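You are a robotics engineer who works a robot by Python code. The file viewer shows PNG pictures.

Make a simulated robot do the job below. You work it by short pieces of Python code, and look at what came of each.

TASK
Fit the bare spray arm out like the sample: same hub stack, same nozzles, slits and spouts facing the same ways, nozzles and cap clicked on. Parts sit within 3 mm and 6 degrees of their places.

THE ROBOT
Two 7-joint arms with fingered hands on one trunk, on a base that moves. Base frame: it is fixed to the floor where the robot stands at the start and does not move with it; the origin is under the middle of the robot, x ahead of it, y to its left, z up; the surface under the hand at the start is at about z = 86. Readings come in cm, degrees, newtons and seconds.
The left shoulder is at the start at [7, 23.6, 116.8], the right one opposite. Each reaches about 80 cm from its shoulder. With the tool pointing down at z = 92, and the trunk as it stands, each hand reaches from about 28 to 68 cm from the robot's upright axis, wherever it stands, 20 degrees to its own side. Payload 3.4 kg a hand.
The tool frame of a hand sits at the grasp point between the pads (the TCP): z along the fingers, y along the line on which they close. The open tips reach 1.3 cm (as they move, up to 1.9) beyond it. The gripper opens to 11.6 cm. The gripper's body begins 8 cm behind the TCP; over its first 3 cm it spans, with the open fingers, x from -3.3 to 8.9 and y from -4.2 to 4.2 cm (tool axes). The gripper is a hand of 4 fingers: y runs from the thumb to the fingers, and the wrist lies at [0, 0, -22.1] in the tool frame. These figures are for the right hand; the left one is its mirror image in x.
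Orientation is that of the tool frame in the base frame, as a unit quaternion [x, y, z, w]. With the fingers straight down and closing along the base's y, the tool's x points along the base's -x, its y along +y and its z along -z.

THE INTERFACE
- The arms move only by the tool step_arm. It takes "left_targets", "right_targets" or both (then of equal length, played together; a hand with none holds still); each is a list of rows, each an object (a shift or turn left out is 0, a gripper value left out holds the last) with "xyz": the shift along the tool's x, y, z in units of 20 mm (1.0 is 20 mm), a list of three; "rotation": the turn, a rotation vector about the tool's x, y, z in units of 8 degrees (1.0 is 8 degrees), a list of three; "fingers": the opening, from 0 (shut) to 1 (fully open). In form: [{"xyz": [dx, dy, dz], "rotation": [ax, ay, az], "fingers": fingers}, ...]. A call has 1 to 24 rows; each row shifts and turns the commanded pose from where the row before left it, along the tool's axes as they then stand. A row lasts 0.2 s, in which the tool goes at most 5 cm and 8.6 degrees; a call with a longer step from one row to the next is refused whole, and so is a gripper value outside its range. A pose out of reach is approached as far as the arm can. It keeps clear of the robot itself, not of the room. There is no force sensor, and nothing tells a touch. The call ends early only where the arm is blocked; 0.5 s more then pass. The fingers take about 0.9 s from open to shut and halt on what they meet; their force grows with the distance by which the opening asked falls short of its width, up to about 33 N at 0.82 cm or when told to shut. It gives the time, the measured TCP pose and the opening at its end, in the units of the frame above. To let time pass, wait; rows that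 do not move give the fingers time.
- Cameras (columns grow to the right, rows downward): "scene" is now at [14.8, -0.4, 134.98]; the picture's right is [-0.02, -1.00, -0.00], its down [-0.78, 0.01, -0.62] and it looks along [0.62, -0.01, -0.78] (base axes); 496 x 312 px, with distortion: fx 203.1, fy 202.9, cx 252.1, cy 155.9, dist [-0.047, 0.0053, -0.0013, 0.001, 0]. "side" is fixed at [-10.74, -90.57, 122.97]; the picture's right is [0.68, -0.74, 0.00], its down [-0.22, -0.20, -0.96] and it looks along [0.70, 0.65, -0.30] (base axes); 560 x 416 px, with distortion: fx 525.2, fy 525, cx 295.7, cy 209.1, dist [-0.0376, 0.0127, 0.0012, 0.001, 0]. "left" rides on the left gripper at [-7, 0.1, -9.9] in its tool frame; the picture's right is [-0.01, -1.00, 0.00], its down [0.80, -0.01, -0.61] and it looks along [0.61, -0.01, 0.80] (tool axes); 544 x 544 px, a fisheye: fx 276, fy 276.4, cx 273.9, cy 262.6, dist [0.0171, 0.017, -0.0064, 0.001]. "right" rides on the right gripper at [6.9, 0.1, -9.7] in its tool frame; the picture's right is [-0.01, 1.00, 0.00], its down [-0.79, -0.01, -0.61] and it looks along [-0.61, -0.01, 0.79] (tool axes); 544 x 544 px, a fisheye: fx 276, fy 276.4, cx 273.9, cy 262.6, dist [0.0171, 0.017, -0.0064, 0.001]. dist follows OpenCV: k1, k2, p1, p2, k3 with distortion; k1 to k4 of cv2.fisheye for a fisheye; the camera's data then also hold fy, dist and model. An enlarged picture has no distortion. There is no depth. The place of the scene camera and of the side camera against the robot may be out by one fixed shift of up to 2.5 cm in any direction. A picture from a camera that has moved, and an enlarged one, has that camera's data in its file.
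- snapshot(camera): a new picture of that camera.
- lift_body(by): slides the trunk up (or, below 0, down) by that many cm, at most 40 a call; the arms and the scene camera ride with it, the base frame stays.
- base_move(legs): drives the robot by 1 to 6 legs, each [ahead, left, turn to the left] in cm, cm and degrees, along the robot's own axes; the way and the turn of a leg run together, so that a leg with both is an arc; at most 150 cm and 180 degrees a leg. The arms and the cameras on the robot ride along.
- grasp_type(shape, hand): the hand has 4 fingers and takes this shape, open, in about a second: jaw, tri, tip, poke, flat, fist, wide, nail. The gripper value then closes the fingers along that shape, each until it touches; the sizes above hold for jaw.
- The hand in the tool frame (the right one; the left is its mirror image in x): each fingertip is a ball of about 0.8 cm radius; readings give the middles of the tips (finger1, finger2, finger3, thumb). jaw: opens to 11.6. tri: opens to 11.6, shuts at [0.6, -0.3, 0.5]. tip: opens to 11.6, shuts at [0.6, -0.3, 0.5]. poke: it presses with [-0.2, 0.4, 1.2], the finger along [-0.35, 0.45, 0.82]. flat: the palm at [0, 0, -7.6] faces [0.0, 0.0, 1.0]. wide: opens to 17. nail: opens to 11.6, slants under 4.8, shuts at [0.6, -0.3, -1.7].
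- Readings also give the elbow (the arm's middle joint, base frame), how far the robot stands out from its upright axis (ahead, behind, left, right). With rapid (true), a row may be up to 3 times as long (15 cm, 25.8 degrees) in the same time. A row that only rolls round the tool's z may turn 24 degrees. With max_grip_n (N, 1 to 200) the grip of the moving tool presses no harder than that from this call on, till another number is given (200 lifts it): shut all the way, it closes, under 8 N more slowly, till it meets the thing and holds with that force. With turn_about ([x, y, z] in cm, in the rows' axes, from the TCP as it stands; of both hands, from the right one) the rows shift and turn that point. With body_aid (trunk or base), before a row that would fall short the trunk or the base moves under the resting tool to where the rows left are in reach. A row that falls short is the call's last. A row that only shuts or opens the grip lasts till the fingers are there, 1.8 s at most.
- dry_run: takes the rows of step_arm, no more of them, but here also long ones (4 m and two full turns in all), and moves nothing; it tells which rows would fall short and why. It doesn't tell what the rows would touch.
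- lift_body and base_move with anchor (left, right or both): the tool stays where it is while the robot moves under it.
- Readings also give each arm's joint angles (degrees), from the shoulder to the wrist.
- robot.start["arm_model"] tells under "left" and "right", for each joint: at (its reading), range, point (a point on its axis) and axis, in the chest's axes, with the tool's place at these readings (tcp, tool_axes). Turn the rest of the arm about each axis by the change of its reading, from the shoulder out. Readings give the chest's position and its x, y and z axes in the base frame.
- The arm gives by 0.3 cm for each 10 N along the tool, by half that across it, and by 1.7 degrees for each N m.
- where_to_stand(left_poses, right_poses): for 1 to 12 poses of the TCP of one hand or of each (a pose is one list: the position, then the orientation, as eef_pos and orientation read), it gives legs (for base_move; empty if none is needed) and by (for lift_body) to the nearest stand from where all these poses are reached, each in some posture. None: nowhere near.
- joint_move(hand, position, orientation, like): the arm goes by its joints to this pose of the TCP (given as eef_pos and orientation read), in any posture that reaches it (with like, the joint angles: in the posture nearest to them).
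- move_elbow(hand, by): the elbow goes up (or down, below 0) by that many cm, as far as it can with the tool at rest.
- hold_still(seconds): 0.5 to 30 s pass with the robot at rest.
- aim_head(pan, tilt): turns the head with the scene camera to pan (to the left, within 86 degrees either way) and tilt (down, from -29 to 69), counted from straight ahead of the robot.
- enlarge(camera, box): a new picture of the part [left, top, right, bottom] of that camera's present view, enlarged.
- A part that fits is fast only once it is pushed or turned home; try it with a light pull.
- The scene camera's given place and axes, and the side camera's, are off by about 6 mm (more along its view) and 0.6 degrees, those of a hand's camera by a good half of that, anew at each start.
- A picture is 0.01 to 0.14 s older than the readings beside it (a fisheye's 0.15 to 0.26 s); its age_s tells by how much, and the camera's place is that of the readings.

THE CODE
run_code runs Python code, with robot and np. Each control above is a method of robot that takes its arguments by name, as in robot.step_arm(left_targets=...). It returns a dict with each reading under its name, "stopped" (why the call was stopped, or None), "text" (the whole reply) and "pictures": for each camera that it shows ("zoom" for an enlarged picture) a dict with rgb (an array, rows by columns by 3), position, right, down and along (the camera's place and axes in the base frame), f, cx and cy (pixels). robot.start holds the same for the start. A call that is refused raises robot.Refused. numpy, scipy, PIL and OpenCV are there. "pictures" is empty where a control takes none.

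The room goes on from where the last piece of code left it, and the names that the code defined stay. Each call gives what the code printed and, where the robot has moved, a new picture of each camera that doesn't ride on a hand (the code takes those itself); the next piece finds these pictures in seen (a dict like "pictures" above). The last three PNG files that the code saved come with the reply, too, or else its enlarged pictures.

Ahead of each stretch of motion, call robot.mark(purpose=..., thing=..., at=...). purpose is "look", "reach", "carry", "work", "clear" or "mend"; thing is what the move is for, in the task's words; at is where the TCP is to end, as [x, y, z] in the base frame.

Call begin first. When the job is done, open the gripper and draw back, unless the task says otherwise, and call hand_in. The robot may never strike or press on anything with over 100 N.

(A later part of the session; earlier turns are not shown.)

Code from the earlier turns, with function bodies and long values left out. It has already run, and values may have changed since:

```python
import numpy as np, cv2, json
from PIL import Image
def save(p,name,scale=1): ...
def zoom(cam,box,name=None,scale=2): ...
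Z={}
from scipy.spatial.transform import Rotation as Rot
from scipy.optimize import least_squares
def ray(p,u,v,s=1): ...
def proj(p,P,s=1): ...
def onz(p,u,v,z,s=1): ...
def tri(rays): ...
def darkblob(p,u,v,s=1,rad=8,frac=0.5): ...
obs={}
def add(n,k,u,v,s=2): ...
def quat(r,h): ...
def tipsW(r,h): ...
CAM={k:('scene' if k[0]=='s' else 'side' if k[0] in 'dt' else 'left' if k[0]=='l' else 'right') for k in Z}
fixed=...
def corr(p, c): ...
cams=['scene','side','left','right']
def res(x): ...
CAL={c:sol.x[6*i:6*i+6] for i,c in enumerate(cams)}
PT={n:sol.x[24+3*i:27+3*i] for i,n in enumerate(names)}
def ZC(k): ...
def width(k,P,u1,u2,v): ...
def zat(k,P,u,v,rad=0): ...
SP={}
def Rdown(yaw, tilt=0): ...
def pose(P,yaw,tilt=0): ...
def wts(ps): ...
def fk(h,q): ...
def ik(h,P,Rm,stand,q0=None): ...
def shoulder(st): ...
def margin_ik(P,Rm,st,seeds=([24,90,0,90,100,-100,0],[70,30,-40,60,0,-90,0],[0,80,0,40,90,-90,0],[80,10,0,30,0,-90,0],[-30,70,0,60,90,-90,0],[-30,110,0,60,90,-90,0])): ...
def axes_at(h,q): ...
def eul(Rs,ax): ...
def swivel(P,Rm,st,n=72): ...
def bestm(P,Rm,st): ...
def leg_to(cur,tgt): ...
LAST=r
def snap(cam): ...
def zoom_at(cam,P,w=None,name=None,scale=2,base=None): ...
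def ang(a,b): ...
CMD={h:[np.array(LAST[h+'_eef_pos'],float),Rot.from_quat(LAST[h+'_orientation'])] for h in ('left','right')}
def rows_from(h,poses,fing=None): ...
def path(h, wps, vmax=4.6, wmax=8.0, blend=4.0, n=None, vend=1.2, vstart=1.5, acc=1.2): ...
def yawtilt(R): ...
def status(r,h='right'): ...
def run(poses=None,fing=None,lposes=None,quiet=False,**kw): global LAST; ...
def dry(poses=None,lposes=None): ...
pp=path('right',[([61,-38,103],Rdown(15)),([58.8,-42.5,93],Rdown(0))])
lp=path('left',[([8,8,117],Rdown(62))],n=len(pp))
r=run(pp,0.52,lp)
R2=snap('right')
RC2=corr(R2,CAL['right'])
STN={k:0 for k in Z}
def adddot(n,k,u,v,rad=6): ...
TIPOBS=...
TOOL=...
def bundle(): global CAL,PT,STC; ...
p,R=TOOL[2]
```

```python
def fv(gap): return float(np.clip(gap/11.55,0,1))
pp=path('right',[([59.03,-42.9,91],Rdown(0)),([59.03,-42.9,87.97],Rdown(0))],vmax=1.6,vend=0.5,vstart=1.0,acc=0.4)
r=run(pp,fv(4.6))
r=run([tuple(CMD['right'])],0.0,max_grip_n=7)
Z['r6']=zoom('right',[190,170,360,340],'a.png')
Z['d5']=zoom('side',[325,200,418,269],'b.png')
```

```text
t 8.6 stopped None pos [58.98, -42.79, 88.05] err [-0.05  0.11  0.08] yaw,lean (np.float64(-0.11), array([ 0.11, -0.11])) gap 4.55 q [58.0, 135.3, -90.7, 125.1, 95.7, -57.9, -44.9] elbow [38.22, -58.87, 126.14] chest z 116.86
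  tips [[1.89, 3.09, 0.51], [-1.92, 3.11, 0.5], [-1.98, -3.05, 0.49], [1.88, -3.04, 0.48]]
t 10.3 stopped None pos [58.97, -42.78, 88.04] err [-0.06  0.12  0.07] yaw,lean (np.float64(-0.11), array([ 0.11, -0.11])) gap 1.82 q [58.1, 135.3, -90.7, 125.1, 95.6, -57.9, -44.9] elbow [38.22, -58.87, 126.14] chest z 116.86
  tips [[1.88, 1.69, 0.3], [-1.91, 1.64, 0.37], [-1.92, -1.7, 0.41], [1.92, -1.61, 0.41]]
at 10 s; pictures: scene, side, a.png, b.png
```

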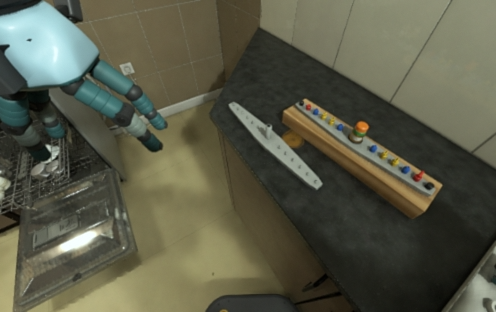

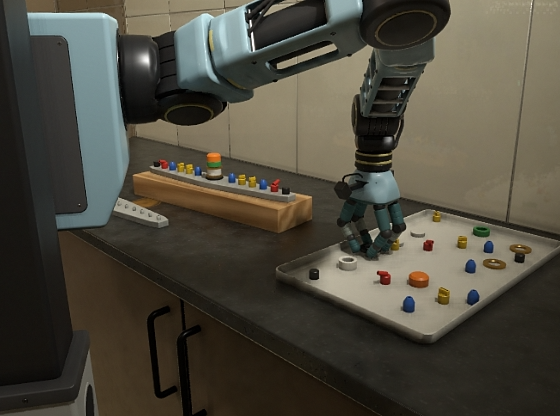

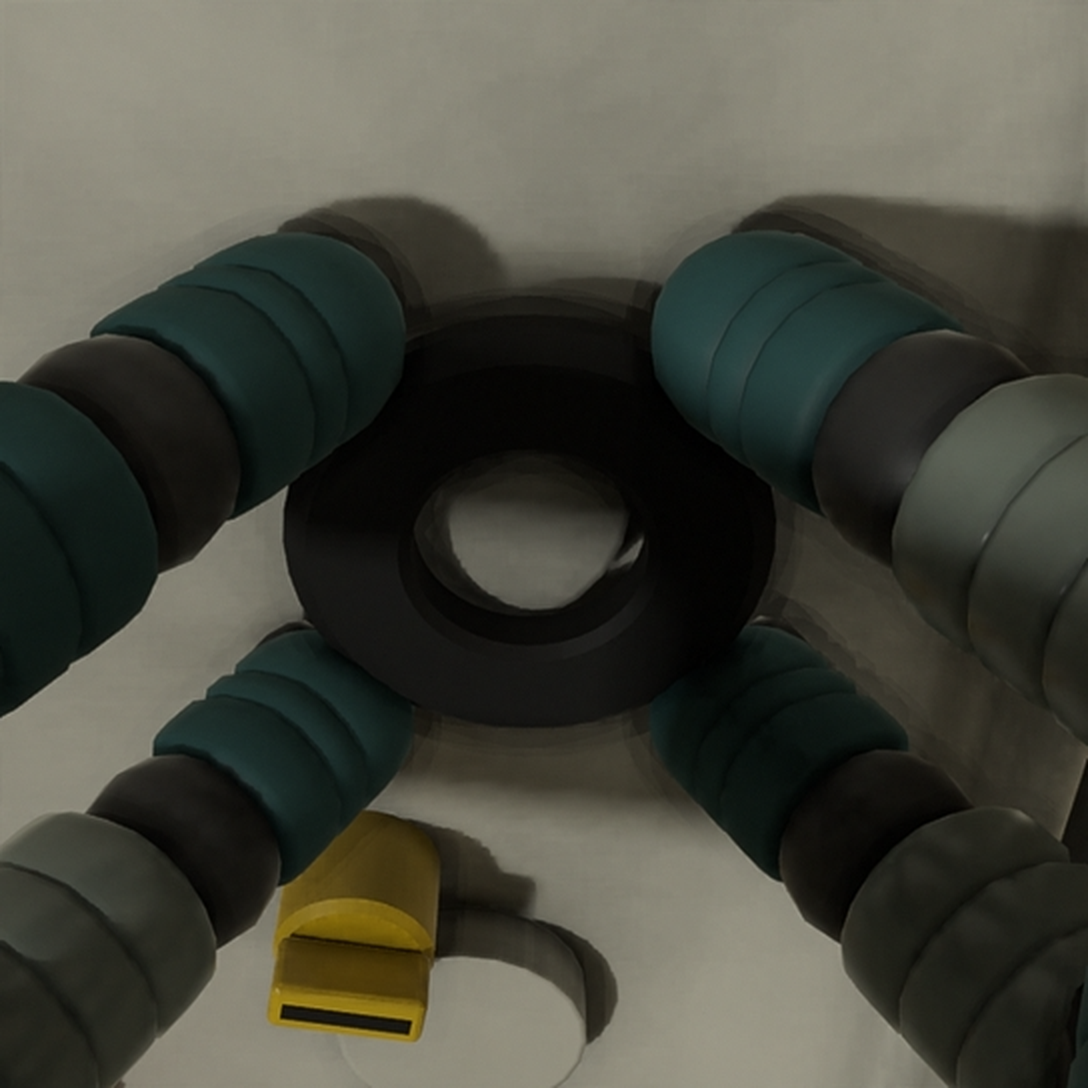

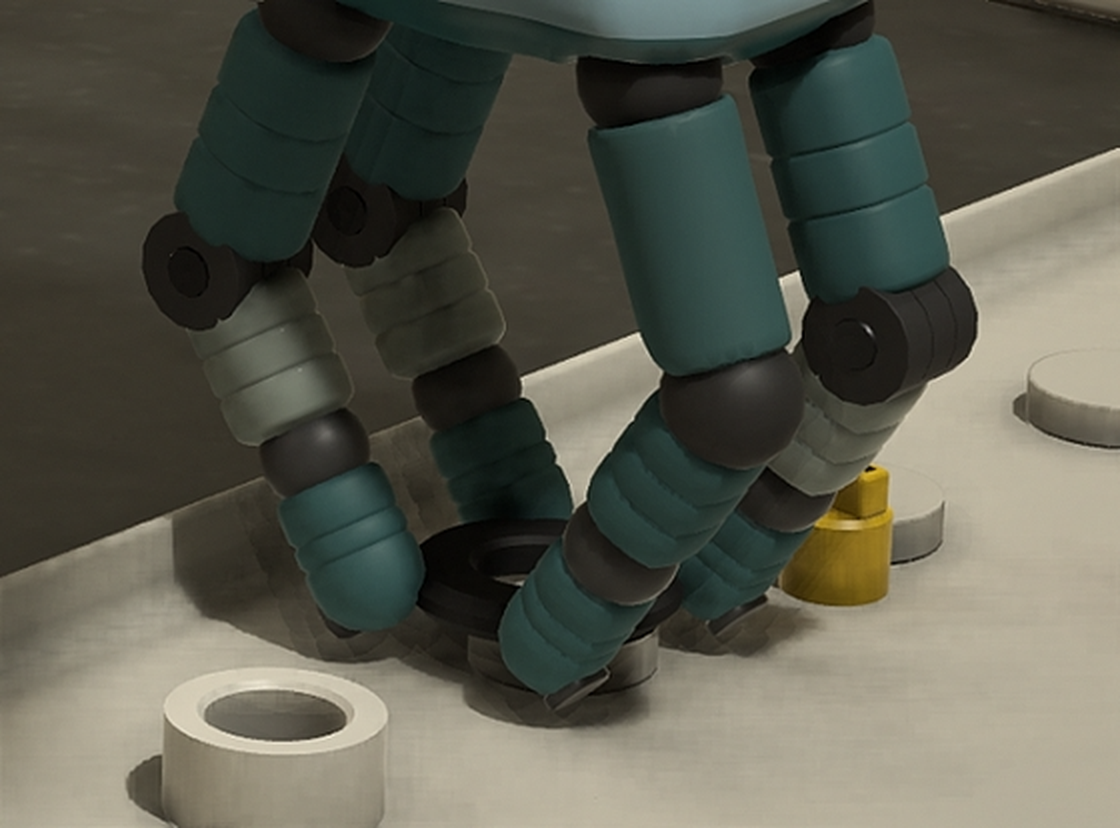

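```python
def toolcam(p,r=None):
    # hand camera picture with its corrected pose given in the tool frame
    r=r or LAST; q=corr(p,CAL['right']); R=quat(r,'right').inv(); q=dict(q)
    q['position']=R.apply(q['position']-np.array(r['right_eef_pos']))
    for k in ('right','down','along'): q[k]=R.apply(q[k])
    return q
def circle(c,rad,axis=(0,0,1),n=90):
    a=np.array(axis,float);a/=np.linalg.norm(a); e1=np.cross(a,[0,1,0.01]);e1/=np.linalg.norm(e1); e2=np.cross(a,e1)
    t=np.linspace(0,2*np.pi,n); return np.array(c)+rad*(np.outer(np.cos(t),e1)+np.outer(np.sin(t),e2))
def overlay(p,curves,name,s=2,gain=1.0,pts=()):
    im=cv2.resize(np.clip(255*(p['rgb']/255.)**(1/gain),0,255).astype(np.uint8),None,fx=s,fy=s,interpolation=cv2.INTER_CUBIC)
    for c,col in curves:
        uv=proj(p,c,s); cv2.polylines(im,[np.round(uv*16).astype(np.int32)],False,col,1,cv2.LINE_AA,4)
    for P,col in pts:
        u,v=proj(p,P,s)[0]; cv2.drawMarker(im,(int(round(u)),int(round(v))),col,cv2.MARKER_CROSS,9,1)
    Image.fromarray(im).save(name)
def ball(p,c,rad=0.8): return circle(c,rad,np.array(c)-p['position'])
T=toolcam(Z['r6']); print(T['position'],T['along'],T['f'])
zt=LAST['right_eef_pos'][2]-87.77
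cv=[(circle([0,0,zt+0.3],2.0),(255,0,0)),(circle([0,0,zt],1.05),(255,255,0)),(circle([0,0,zt],1.8),(255,0,255))]+[(ball(T,t),(0,255,0)) for t in LAST['right_fingertips']]
overlay(T,cv,'a.png',gain=2.0)
```

```text
[  7.789   0.149 -10.618] [-0.603 -0.006  0.798] 825.6
at 10 s; pictures: a.png
```

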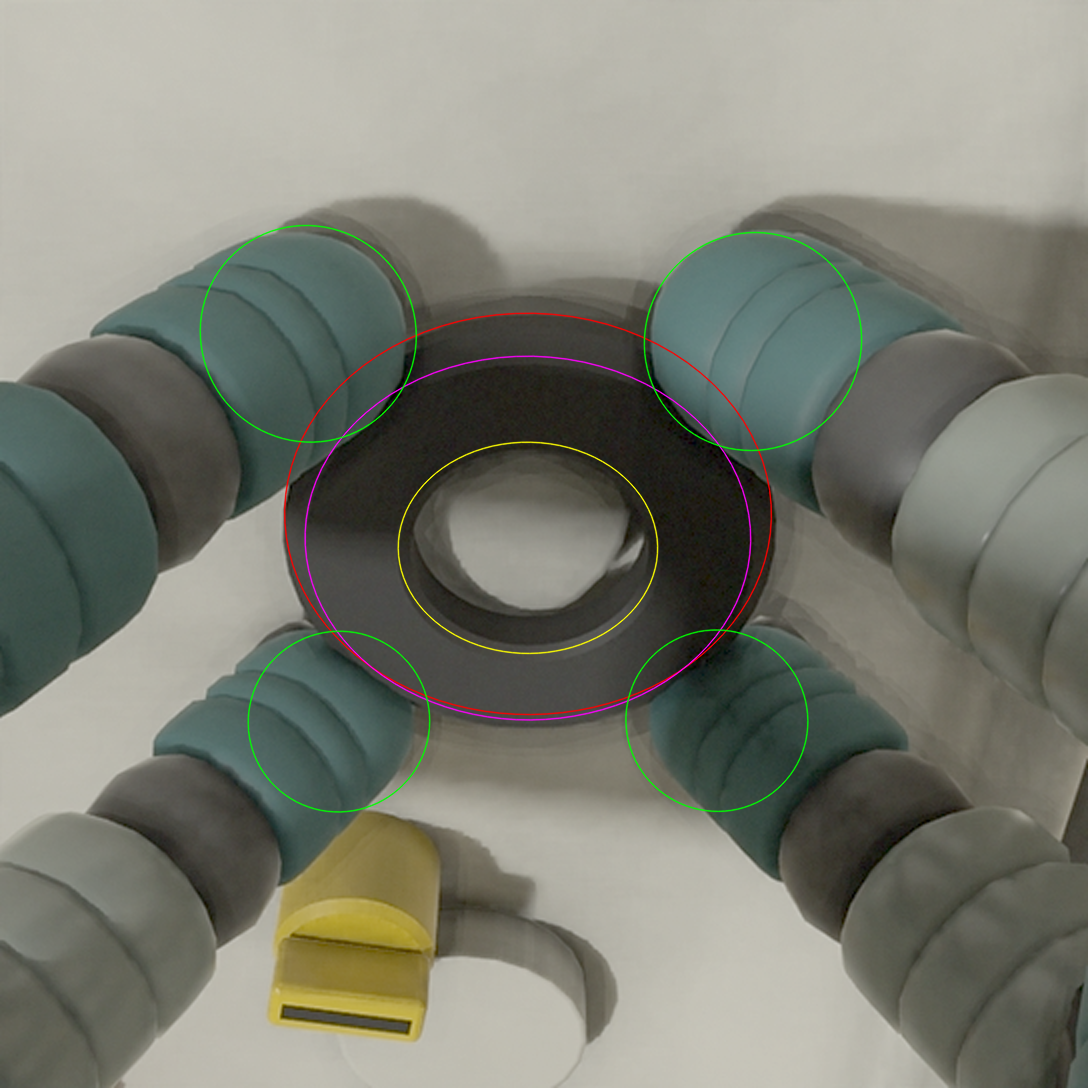

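```python
ST=[PT['st%d'%i] for i in range(12)]; HUB=PT['post']; YA=91.45
ZARM=87.36; ZTRAY=86.48
robot.mark(purpose='carry',thing='black seal onto the hub post',at=[43.0,18.2,88.8])
c=CMD['right'][0]
pp=path('right',[([c[0],c[1],95],Rdown(0)),([53,-24,97.5],Rdown(35)),([44,11,97],Rdown(85)),([43.0,18.2,95.3],Rdown(YA))],vstart=0.6,vend=0.8,acc=0.9,blend=5)
print(len(pp)); dry(pp)
r=run(pp)
R3=snap('right'); save(R3,'a.png',2)
Z['h1']=zoom_at('scene',HUB,name='b.png')
```

```text
19
every row is in reach
right fingertips at the last pose, as now bent (base frame): [[41.4, 16.4, 94.9], [41.3, 20.2, 94.9], [44.7, 20.2, 94.9], [44.6, 16.4, 94.9]]
t 15.6 stopped None pos [43.09, 18.36, 95.35] err [0.09 0.16 0.05] yaw,lean (np.float64(91.3), array([-0.08,  0.08])) gap 1.76 q [82.9, 6.3, -72.7, 48.7, 73.6, -97.4, -84.2] elbow [43.81, -12.47, 114.34] chest z 117.06
  tips [[1.84, 1.4, 0.27], [-1.86, 1.36, 0.45], [-1.94, -1.19, 0.29], [1.92, -1.41, 0.3]]
at 16 s; pictures: scene, side, a.png, b.png
```

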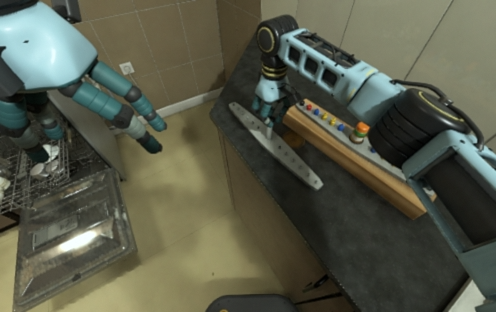

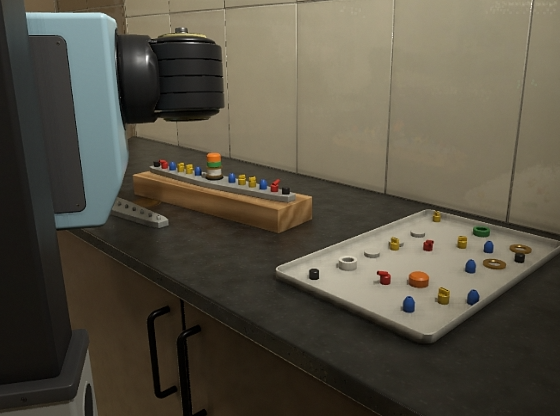

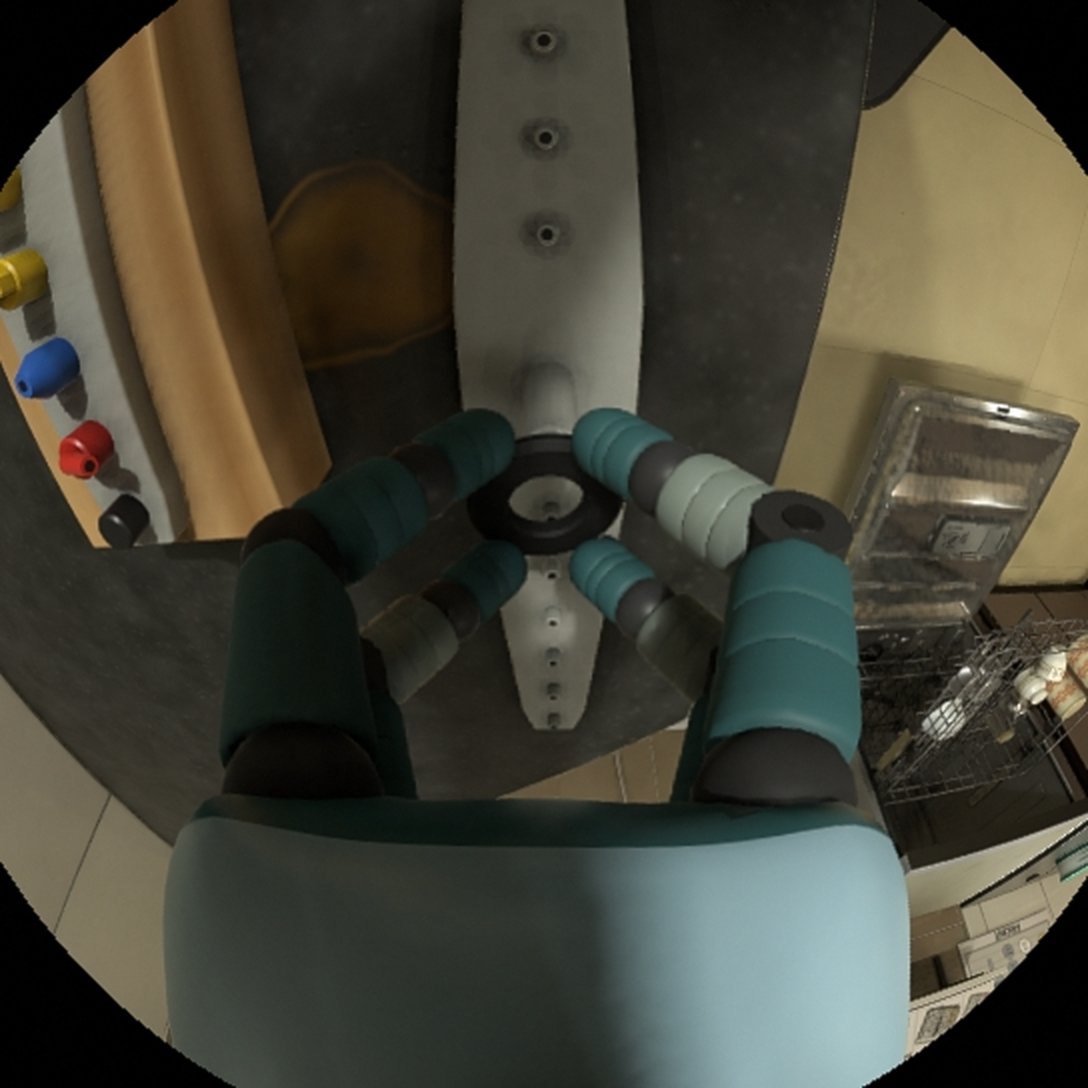

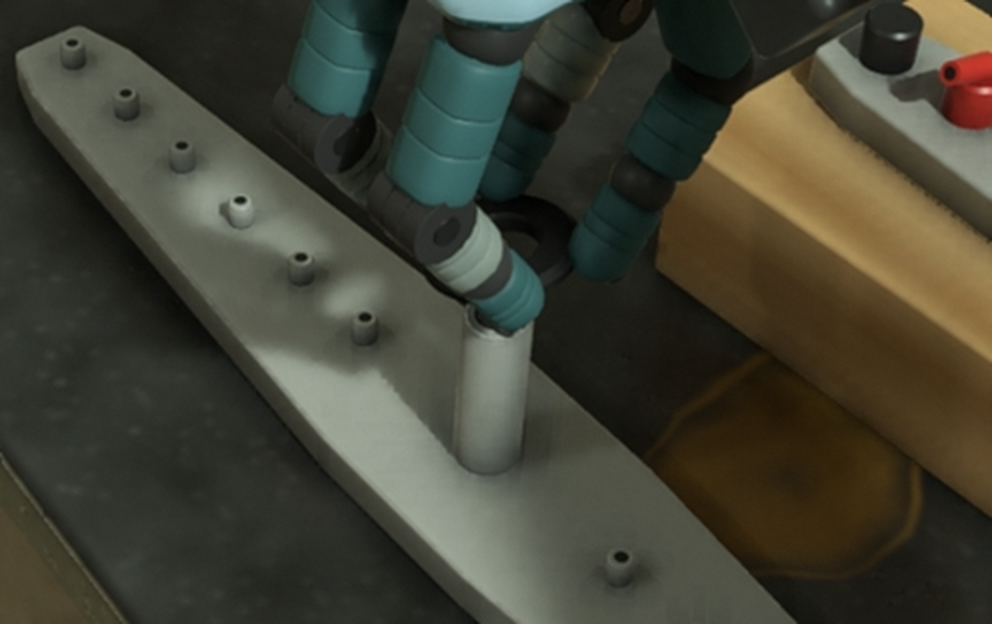

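```python
Z['r7']=zoom('right',[222,195,322,295])
T=toolcam(Z['r7']); overlay(T,[],'a.png',gain=2.2)
Z['h2']=zoom_at('scene',HUB+[0,0,2],w=50); overlay(Z['h2'],[],'b.png',gain=1.8)
```

```text
at 16 s; pictures: a.png, b.png
```

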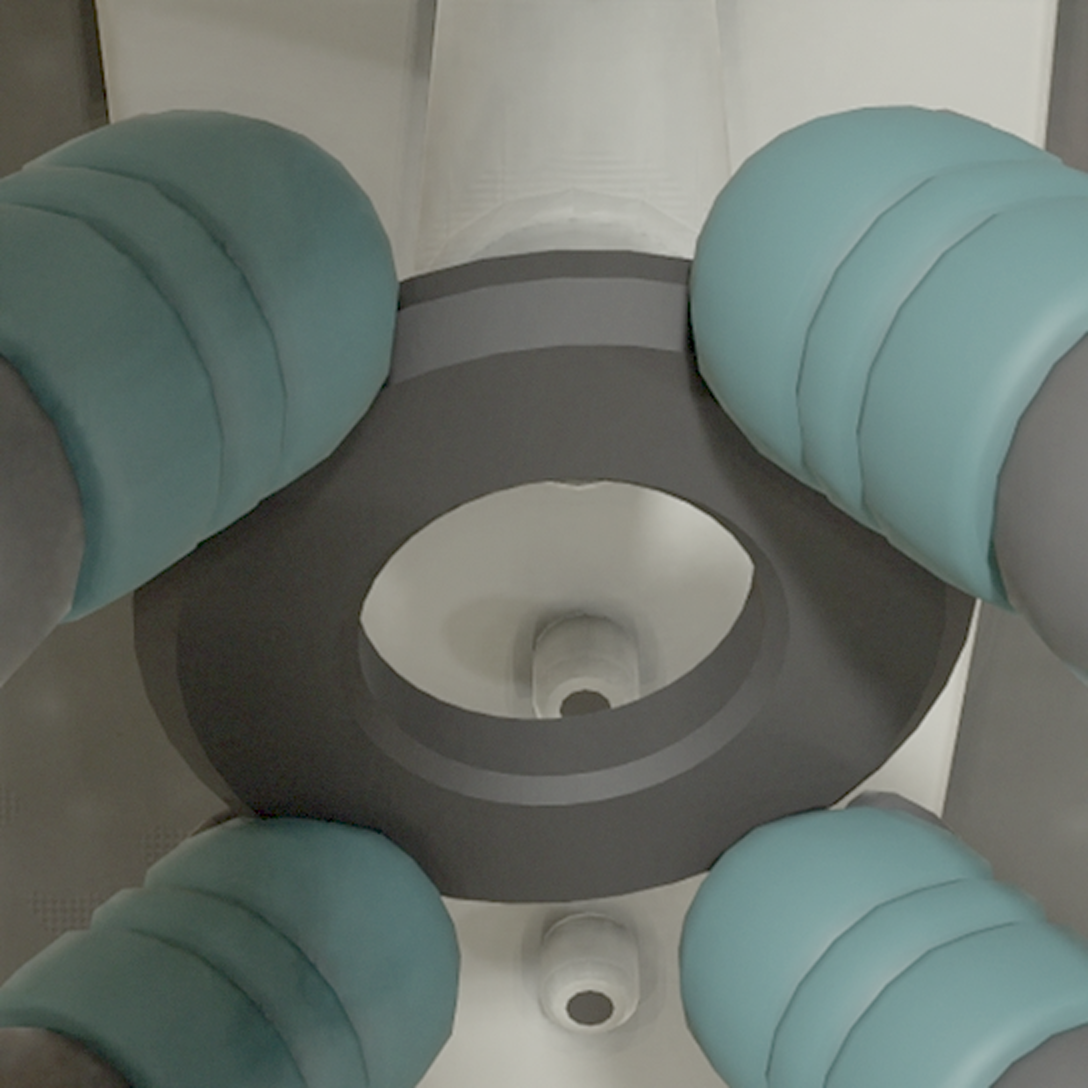

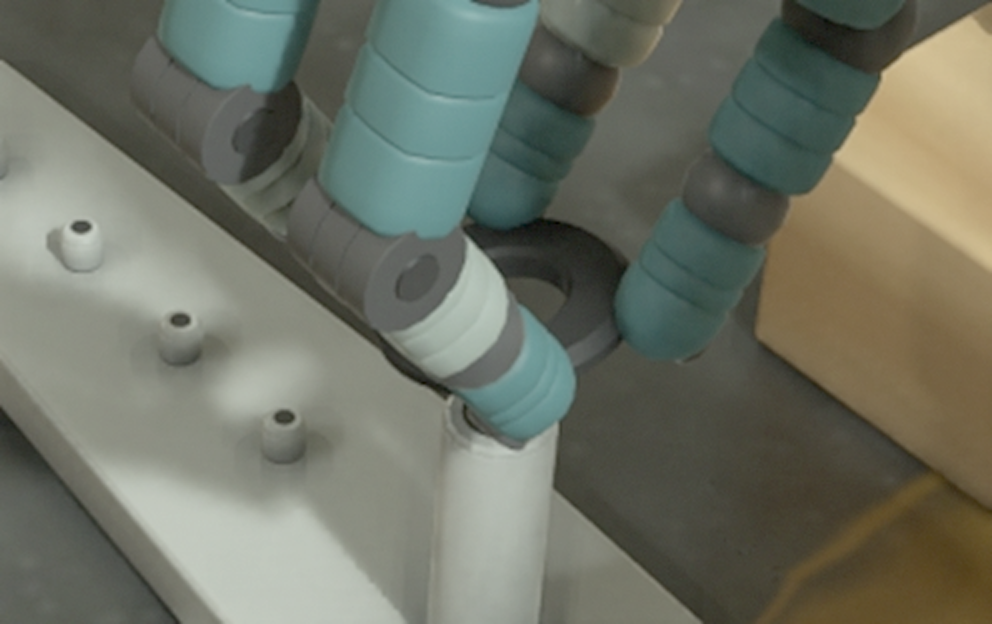

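```python
def fit_ring(T,groups,c0,s=2,tilt_sig=30,verbose=True,zprior=None):
    # groups: (radius, depth under top face, sigma_r, sigma_d, pixel list); tool frame, z down
    rays=[[ray(T,u,v,s) for u,v in g[4]] for g in groups]
    def res(x):
        a=np.array([np.tan(np.radians(x[3])),np.tan(np.radians(x[4])),1]);a/=np.linalg.norm(a); r=[]
        for j,g in enumerate(groups):
            c=x[:3]+a*(g[1]+x[6+2*j])
            for o,d in rays[j]:
                P=o+d*((c-o)@a)/(d@a); r.append((np.linalg.norm(P-c)-g[0]-x[5+2*j])/0.01)
            r+=[x[5+2*j]/g[2],x[6+2*j]/g[3]]
        r+=[x[3]/tilt_sig,x[4]/tilt_sig]
        if zprior: r.append((x[2]-zprior[0])/zprior[1])
        return np.array(r)
    s_=least_squares(res,np.r_[c0,0,0,np.zeros(2*len(groups))],loss='soft_l1'); x=s_.x
    a=np.array([np.tan(np.radians(x[3])),np.tan(np.radians(x[4])),1]);a/=np.linalg.norm(a)
    if verbose: print('top centre',x[:3],'tilt',x[3:5],'d',x[5:],'rms',np.sqrt(np.mean(s_.fun**2)))
    return x[:3],a,[(circle(x[:3]+a*(g[1]+x[6+2*j]),g[0]+x[5+2*j],a),(255,0,0)) for j,g in enumerate(groups)]
G=[(1.76,0,0.1,0.001,[(390,382),(480,355),(590,345),(685,351),(177,650),(180,600),(190,720)]),
   (1.06,0,0.05,0.001,[(560,804),(450,786),(660,785),(750,725),(788,630)]),
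   (0.95,0.1,0.02,0.03,[(550,775),(450,757),(650,757),(740,690),(762,620)]),
   (0.95,0.5,0.02,0.05,[(530,719),(430,697),(630,704),(720,645),(375,655)]),
   (2.0,0.3,0.01,0.1,[(133,620),(150,705),(975,605),(930,715)])]
sc,sa,cv=fit_ring(T,G,[0,0,0.5]); overlay(T,cv,'a.png',gain=2.2)
def locate_arm(ids,base=None,show=False,w=60):
    # finds the stub holes in the right hand camera; returns a function world -> tool
    base=base or snap('right'); O=[]
    for i in ids:
        P=ST[i]; u,v=proj(corr(base,CAL['right']),P)[0]
        if not(20<u<524 and 14<v<400): continue
        p=zoom_at('right',P,w,base=base); q=corr(p,CAL['right']); u,v=proj(q,P)[0]
        dist=np.linalg.norm(P-q['position']); rp=0.2*q['f']/dist
        g=cv2.GaussianBlur(p['rgb'].astype(np.float32).mean(2),(0,0),1.5)
        lg=np.log(g+3); dog=cv2.GaussianBlur(lg,(0,0),rp*0.6)-cv2.GaussianBlur(lg,(0,0),rp*1.2)
        yy,xx=np.mgrid[:g.shape[0],:g.shape[1]]; dog[np.hypot(xx-u,yy-v)>rp*3]=9
        iy,ix=np.unravel_index(dog.argmin(),g.shape)
        m=np.hypot(xx-ix,yy-iy)<rp*1.45; lo_=np.percentile(g[m],8); hi_=np.percentile(g[m],85)
        n,lab=cv2.connectedComponents(((g<(lo_+hi_)/2)&(np.hypot(xx-ix,yy-iy)<rp*1.8)).astype(np.uint8)); mm=lab==lab[iy,ix]
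        cs=(q['position']-P)[2]/dist; ar=mm.sum()/(np.pi*rp*rp*cs)*(np.dot(P-q['position'],q['along'])/dist)**3
        O.append((i,toolcam(p),xx[mm].mean(),yy[mm].mean(),ar,lo_/hi_))
    good=[o for o in O if 0.55<o[4]<1.4 and o[5]<0.6]
    p0=np.array(LAST['right_eef_pos']); R0_=quat(LAST,'right')
    def res(x):
        R=R0_*Rot.from_rotvec(np.radians(x[3:])); r=[]
        for i,q,u,v,_,_ in good:
            P=R.inv().apply(ST[i]-p0-x[:3]); r+=list((proj(q,P)[0]-[u,v])/q['f']*np.linalg.norm(P-q['position'])/0.006)
        return np.r_[r,x[:3]/0.2,x[3:]/0.25]
    s_=least_squares(res,np.zeros(6),loss='soft_l1'); x=s_.x
    print('stubs',[(o[0],round(o[4],2),round(o[5],2)) for o in O],'used',[o[0] for o in good],'dpose',x,'res',np.round(s_.fun[:-6]*0.006,3))
    return p0+x[:3],R0_*Rot.from_rotvec(np.radians(x[3:]))
TP,TR=locate_arm([0,1,2,3,4,6,7,8],R3)
print('post top in tool',TR.inv().apply(HUB-TP),'seal top in world',TP+TR.apply(sc),'axis',TR.apply(sa))
```

```text
top centre [-0.203  0.219  0.752] tilt [ 8.633 -4.921] d [ 0.034  0.    -0.001 -0.     0.    -0.007  0.028  0.011 -0.003 -0.1  ] rms 0.7649762125626393
stubs [(0, np.float64(0.88), np.float32(0.25)), (1, np.float64(0.9), np.float32(0.23)), (2, np.float64(0.92), np.float32(0.24)), (3, np.float64(0.94), np.float32(0.19)), (4, np.float64(0.94), np.float32(0.21)), (6, np.float64(0.94), np.float32(0.26)), (7, np.float64(0.79), np.float32(0.66)), (8, np.float64(0.58), np.float32(0.44))] used [0, 1, 2, 3, 4, 6, 8] dpose [ 0.176 -0.062 -0.003  0.027  0.231  0.078] res [ 0.002  0.01   0.003 -0.005 -0.003  0.001 -0.    -0.003 -0.005 -0.004  0.001  0.032  0.    -0.002]
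post top in tool [0.054 0.268 3.05 ] seal top in world [43.042 18.494 94.594] axis [ 0.087 -0.15  -0.985]
at 16 s; pictures: a.png
```

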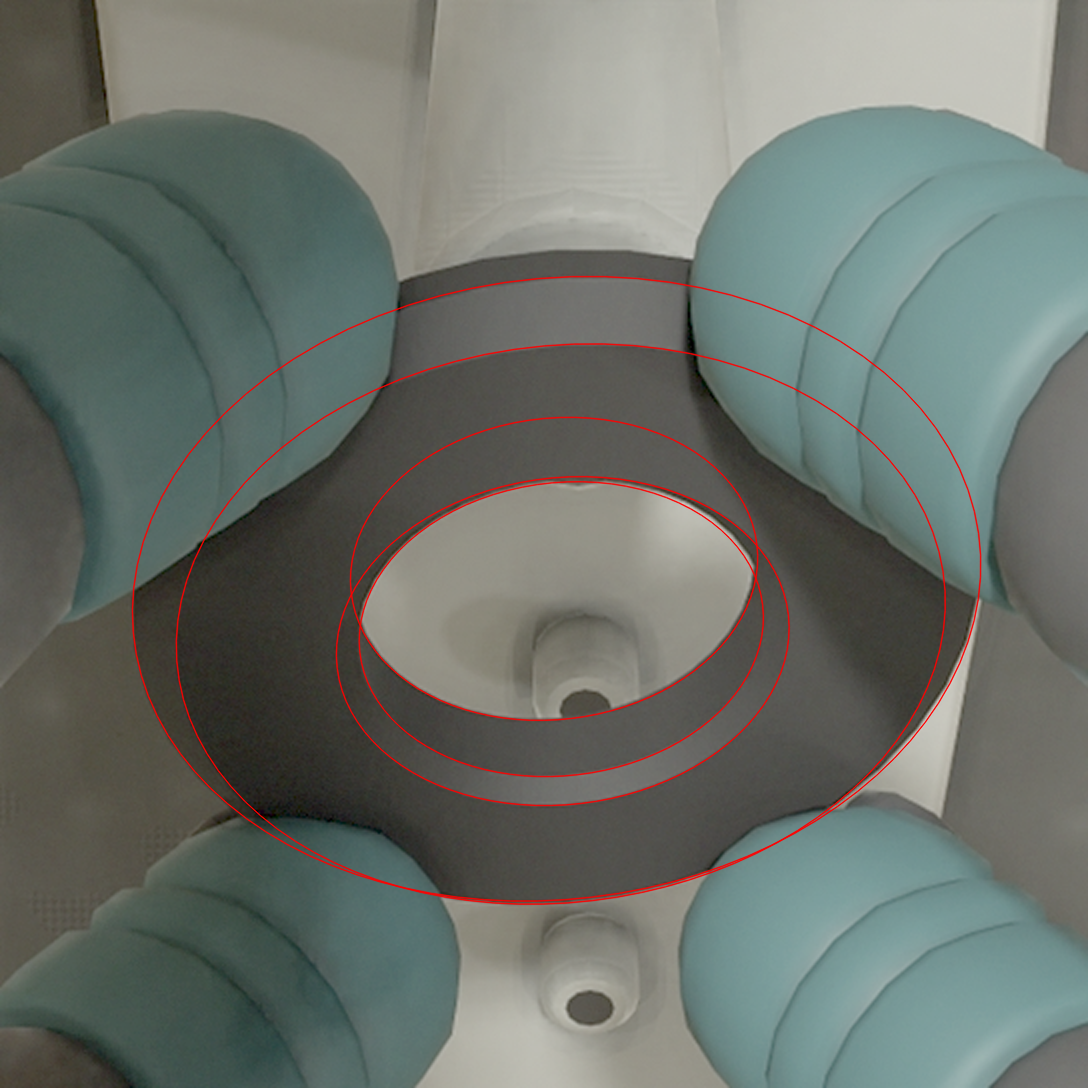

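```python
def plan_on(part_c,part_a,target,TP,TR,dyaw=0,level=True):
    # commanded pose that puts the tool-frame point part_c at target, with part_a pointing straight down
    aw=TR.apply(part_a); Ra=Rot.align_vectors([[0,0,-1]],[aw])[0] if level else Rot.identity()
    Rw=Rot.from_euler('z',dyaw,degrees=True)*Ra
    Rn=Rw*TR; pn=np.array(target)-Rn.apply(part_c)
    return CMD['right'][0]+(pn-TP), Rw*CMD['right'][1]
p1,R1_=plan_on(sc+0.6*sa,sa,HUB+[0,0,0.7],TP,TR); print(p1,yawtilt(R1_))
pp=path('right',[(p1,R1_)],vmax=0.5,wmax=3.5)
pp+=[(p1,R1_)]+[(p1-[0,0,d],R1_) for d in (0.35,0.7,1.05,1.4,1.9,2.5)]
dry(pp); r=run(pp)
Z['r7']=zoom('right',[212,195,332,315]); T=toolcam(Z['r7']); overlay(T,cv,'a.png',gain=2.0)
Z['h2']=zoom_at('scene',HUB+[0,0,-1],w=60); overlay(Z['h2'],[],'b.png',gain=1.5)
```

```text
[43.018 17.826 94.243] (np.float64(91.08), array([-4.99,  8.61]))
every row is in reach
right fingertips at the last pose, as now bent (base frame): [[41.6, 16.1, 91.3], [41.6, 19.8, 91.8], [44.2, 19.9, 91.6], [44.4, 16.2, 91.0]]
t 18.0 stopped None pos [42.96, 17.86, 93.8] err [-0.06  0.03  2.06] yaw,lean (np.float64(90.75), array([-4.77,  9.31])) gap 0.0 q [76.4, 16.4, -68.7, 63.2, 73.7, -89.0, -81.3] elbow [47.56, -15.69, 111.75] chest z 117.02
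  tips [[1.9, 0.9, 0.38], [-1.98, 0.43, 0.32], [-1.89, -0.78, 0.47], [1.9, -0.33, 0.36]]
at 18 s; pictures: scene, side, a.png, b.png
```

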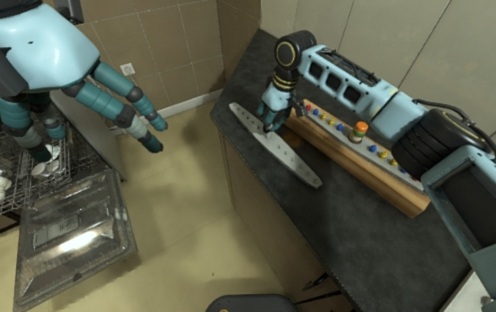

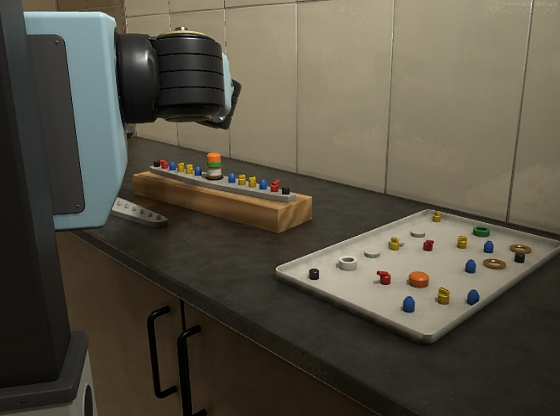

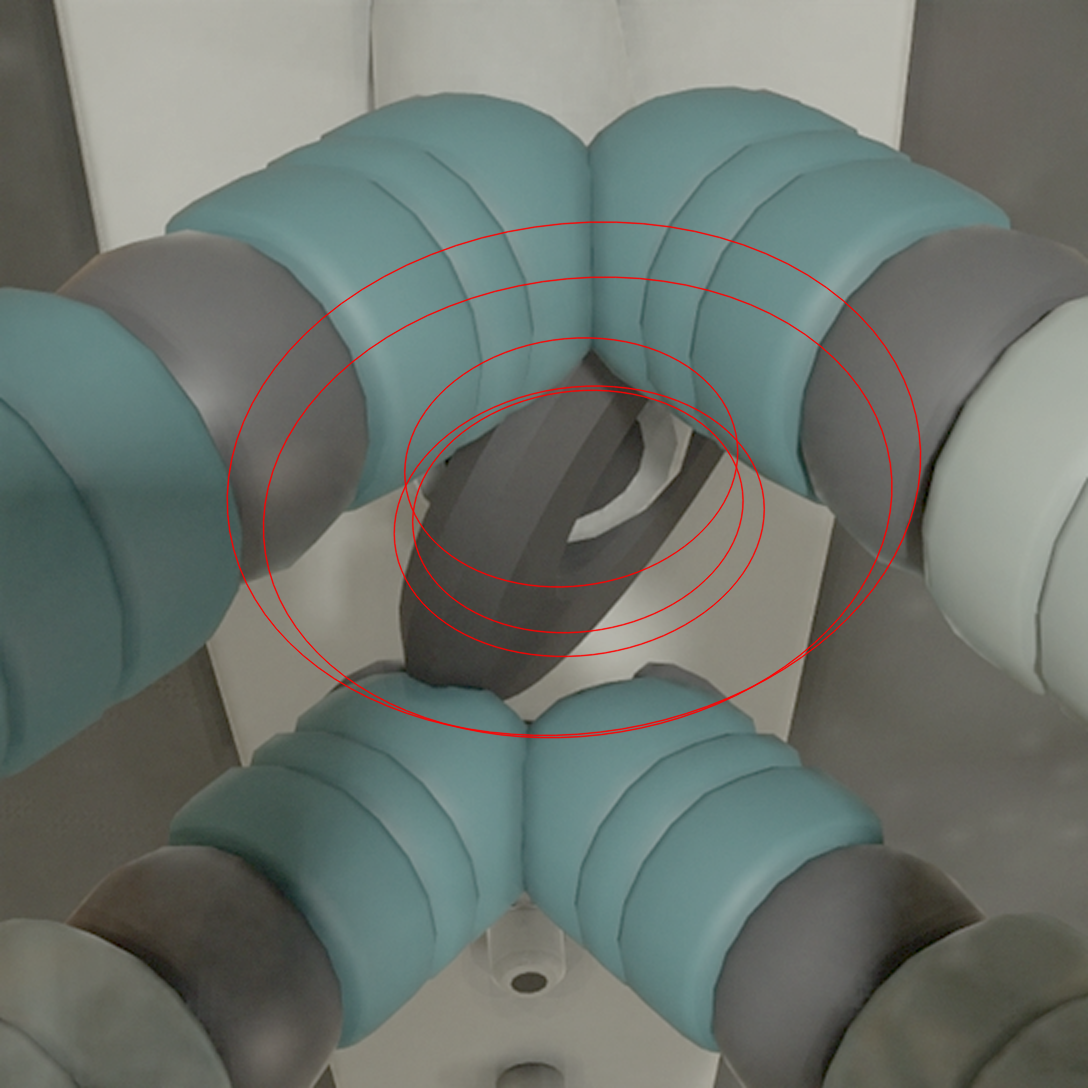

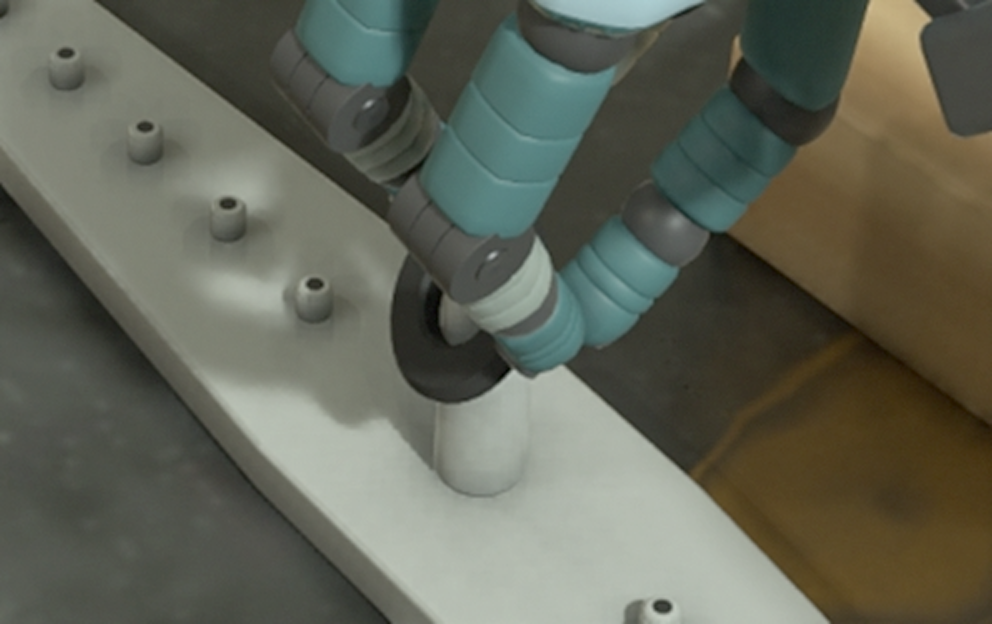

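```python
Z['r8']=zoom('right',[240,222,310,292]); T=toolcam(Z['r8']); overlay(T,[],'a.png',gain=2.4)
Z['h2']=zoom_at('scene',HUB+[0,0,0],w=36); overlay(Z['h2'],[],'b.png',gain=2.0)
L1=snap('left'); save(L1,'c.png',1)
print(tipsW(LAST,'right'))
```

```text
[[42.056 16.024 93.187]
 [42.479 19.854 93.845]
 [43.674 19.821 93.586]
 [43.284 16.053 93.108]]
at 18 s; pictures: a.png, b.png, c.png
```

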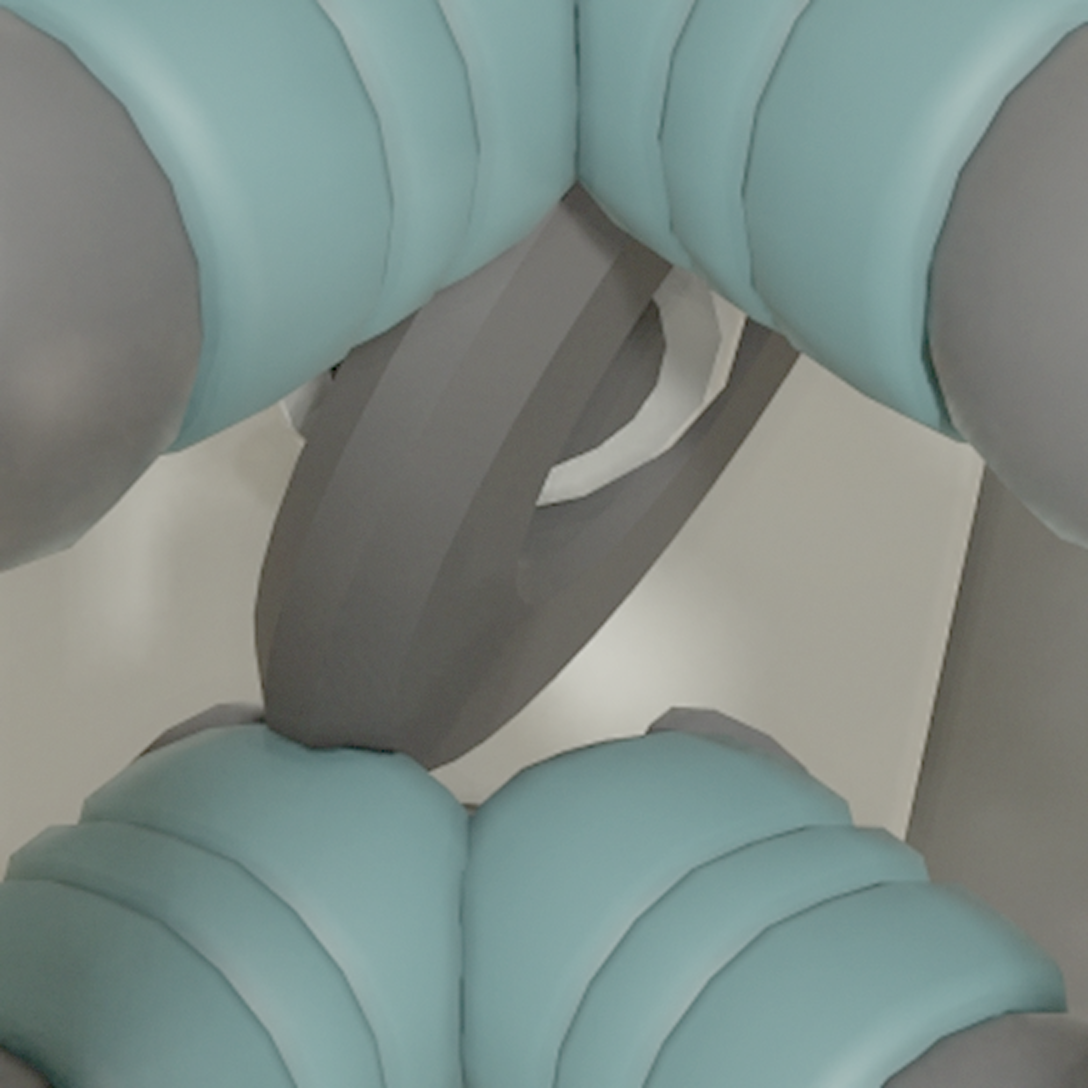

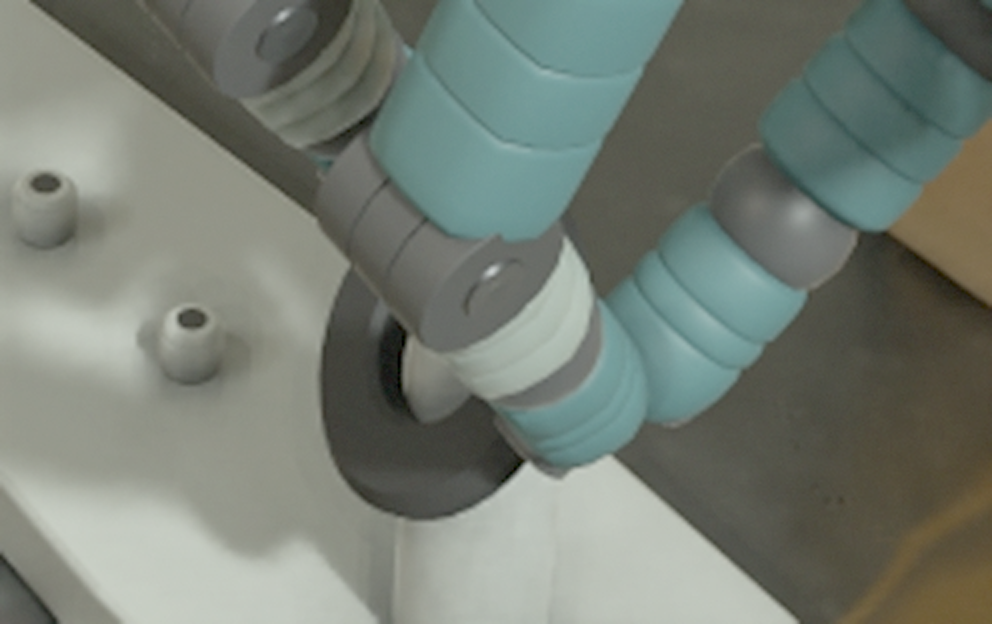

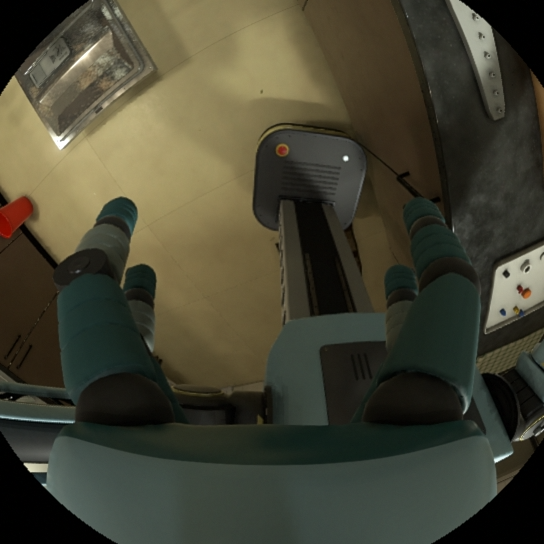

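```python
TP=np.array(LAST['right_eef_pos'])+[0.17,-0.06,0]; TR=quat(LAST,'right')
def to_world(T,TP,TR):
    q=dict(T); q['position']=TP+TR.apply(T['position'])
    for k in ('right','down','along'): q[k]=TR.apply(T[k])
    return q
W=to_world(T,TP,TR); Sx=corr(Z['h2'],CAL['scene']+STC[('scene',1)])
pts=[(W,1.8,-0.3,[(640,245),(560,370),(490,500),(440,610),(405,700),(797,352),(700,510),(600,630),(500,730)]),(W,2.0,-0.1,[(500,430),(430,530),(375,620)][:0]),(W,1.8,0.3,[(305,445),(268,540),(256,620)]),(Sx,2.0,-0.05,[(322,380),(335,460),(375,505),(420,519),(480,503),(520,467),(345,280)])]
def res(x):
    a=Rot.from_euler('yz',[x[3],x[4]],degrees=True).apply([0,0,-1]); r=[]
    for cam,rad,dp,px in pts:
        uv=proj(cam,circle(x[:3]+a*dp,rad,a,400),2)
        for u,v in px: r.append(np.min(np.linalg.norm(uv-[u,v],axis=1))/(cam['f']*2/np.linalg.norm(x[:3]-cam['position'])))
    return np.array(r)
s_=least_squares(res,[42.8,18.2,92.4,55,200],diff_step=1e-4,x_scale=[1,1,1,30,30]); x=s_.x; print(x,np.abs(s_.fun).max())
a=Rot.from_euler('yz',[x[3],x[4]],degrees=True).apply([0,0,-1]); print('down axis',a)
cv2_=[(circle(x[:3]+a*d,rr,a),(255,0,0)) for rr,d in [(1.8,-.3),(1.8,.3),(0.95,-.2),(0.95,.2)]]+[(circle(HUB,0.78),(0,255,0)),(circle(HUB-[0,0,.15],0.9),(0,255,0))]
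overlay(W,cv2_,'a.png',gain=2.4); overlay(Sx,cv2_,'b.png',gain=2.0)
for t in TP+TR.apply(LAST['right_fingertips']):
    d=t-x[:3]; print(t,'axial',d@a,'radial',np.linalg.norm(d-(d@a)*a))
```

```text
[ 42.482  18.248  92.059  53.572 165.031] 0.04799259632306734
down axis [ 0.777 -0.208 -0.594]
[42.226 15.964 93.187] axial -0.39354260346223063 radial 2.529627686718149
[42.649 19.794 93.845] axial -1.251687581235167 radial 2.0095035760379196
[43.844 19.761 93.586] axial -0.16270609005611716 radial 2.539003649553798
[43.454 15.993 93.108] axial 0.6011406044321814 radial 2.601203844366128
at 18 s; pictures: a.png, b.png
```

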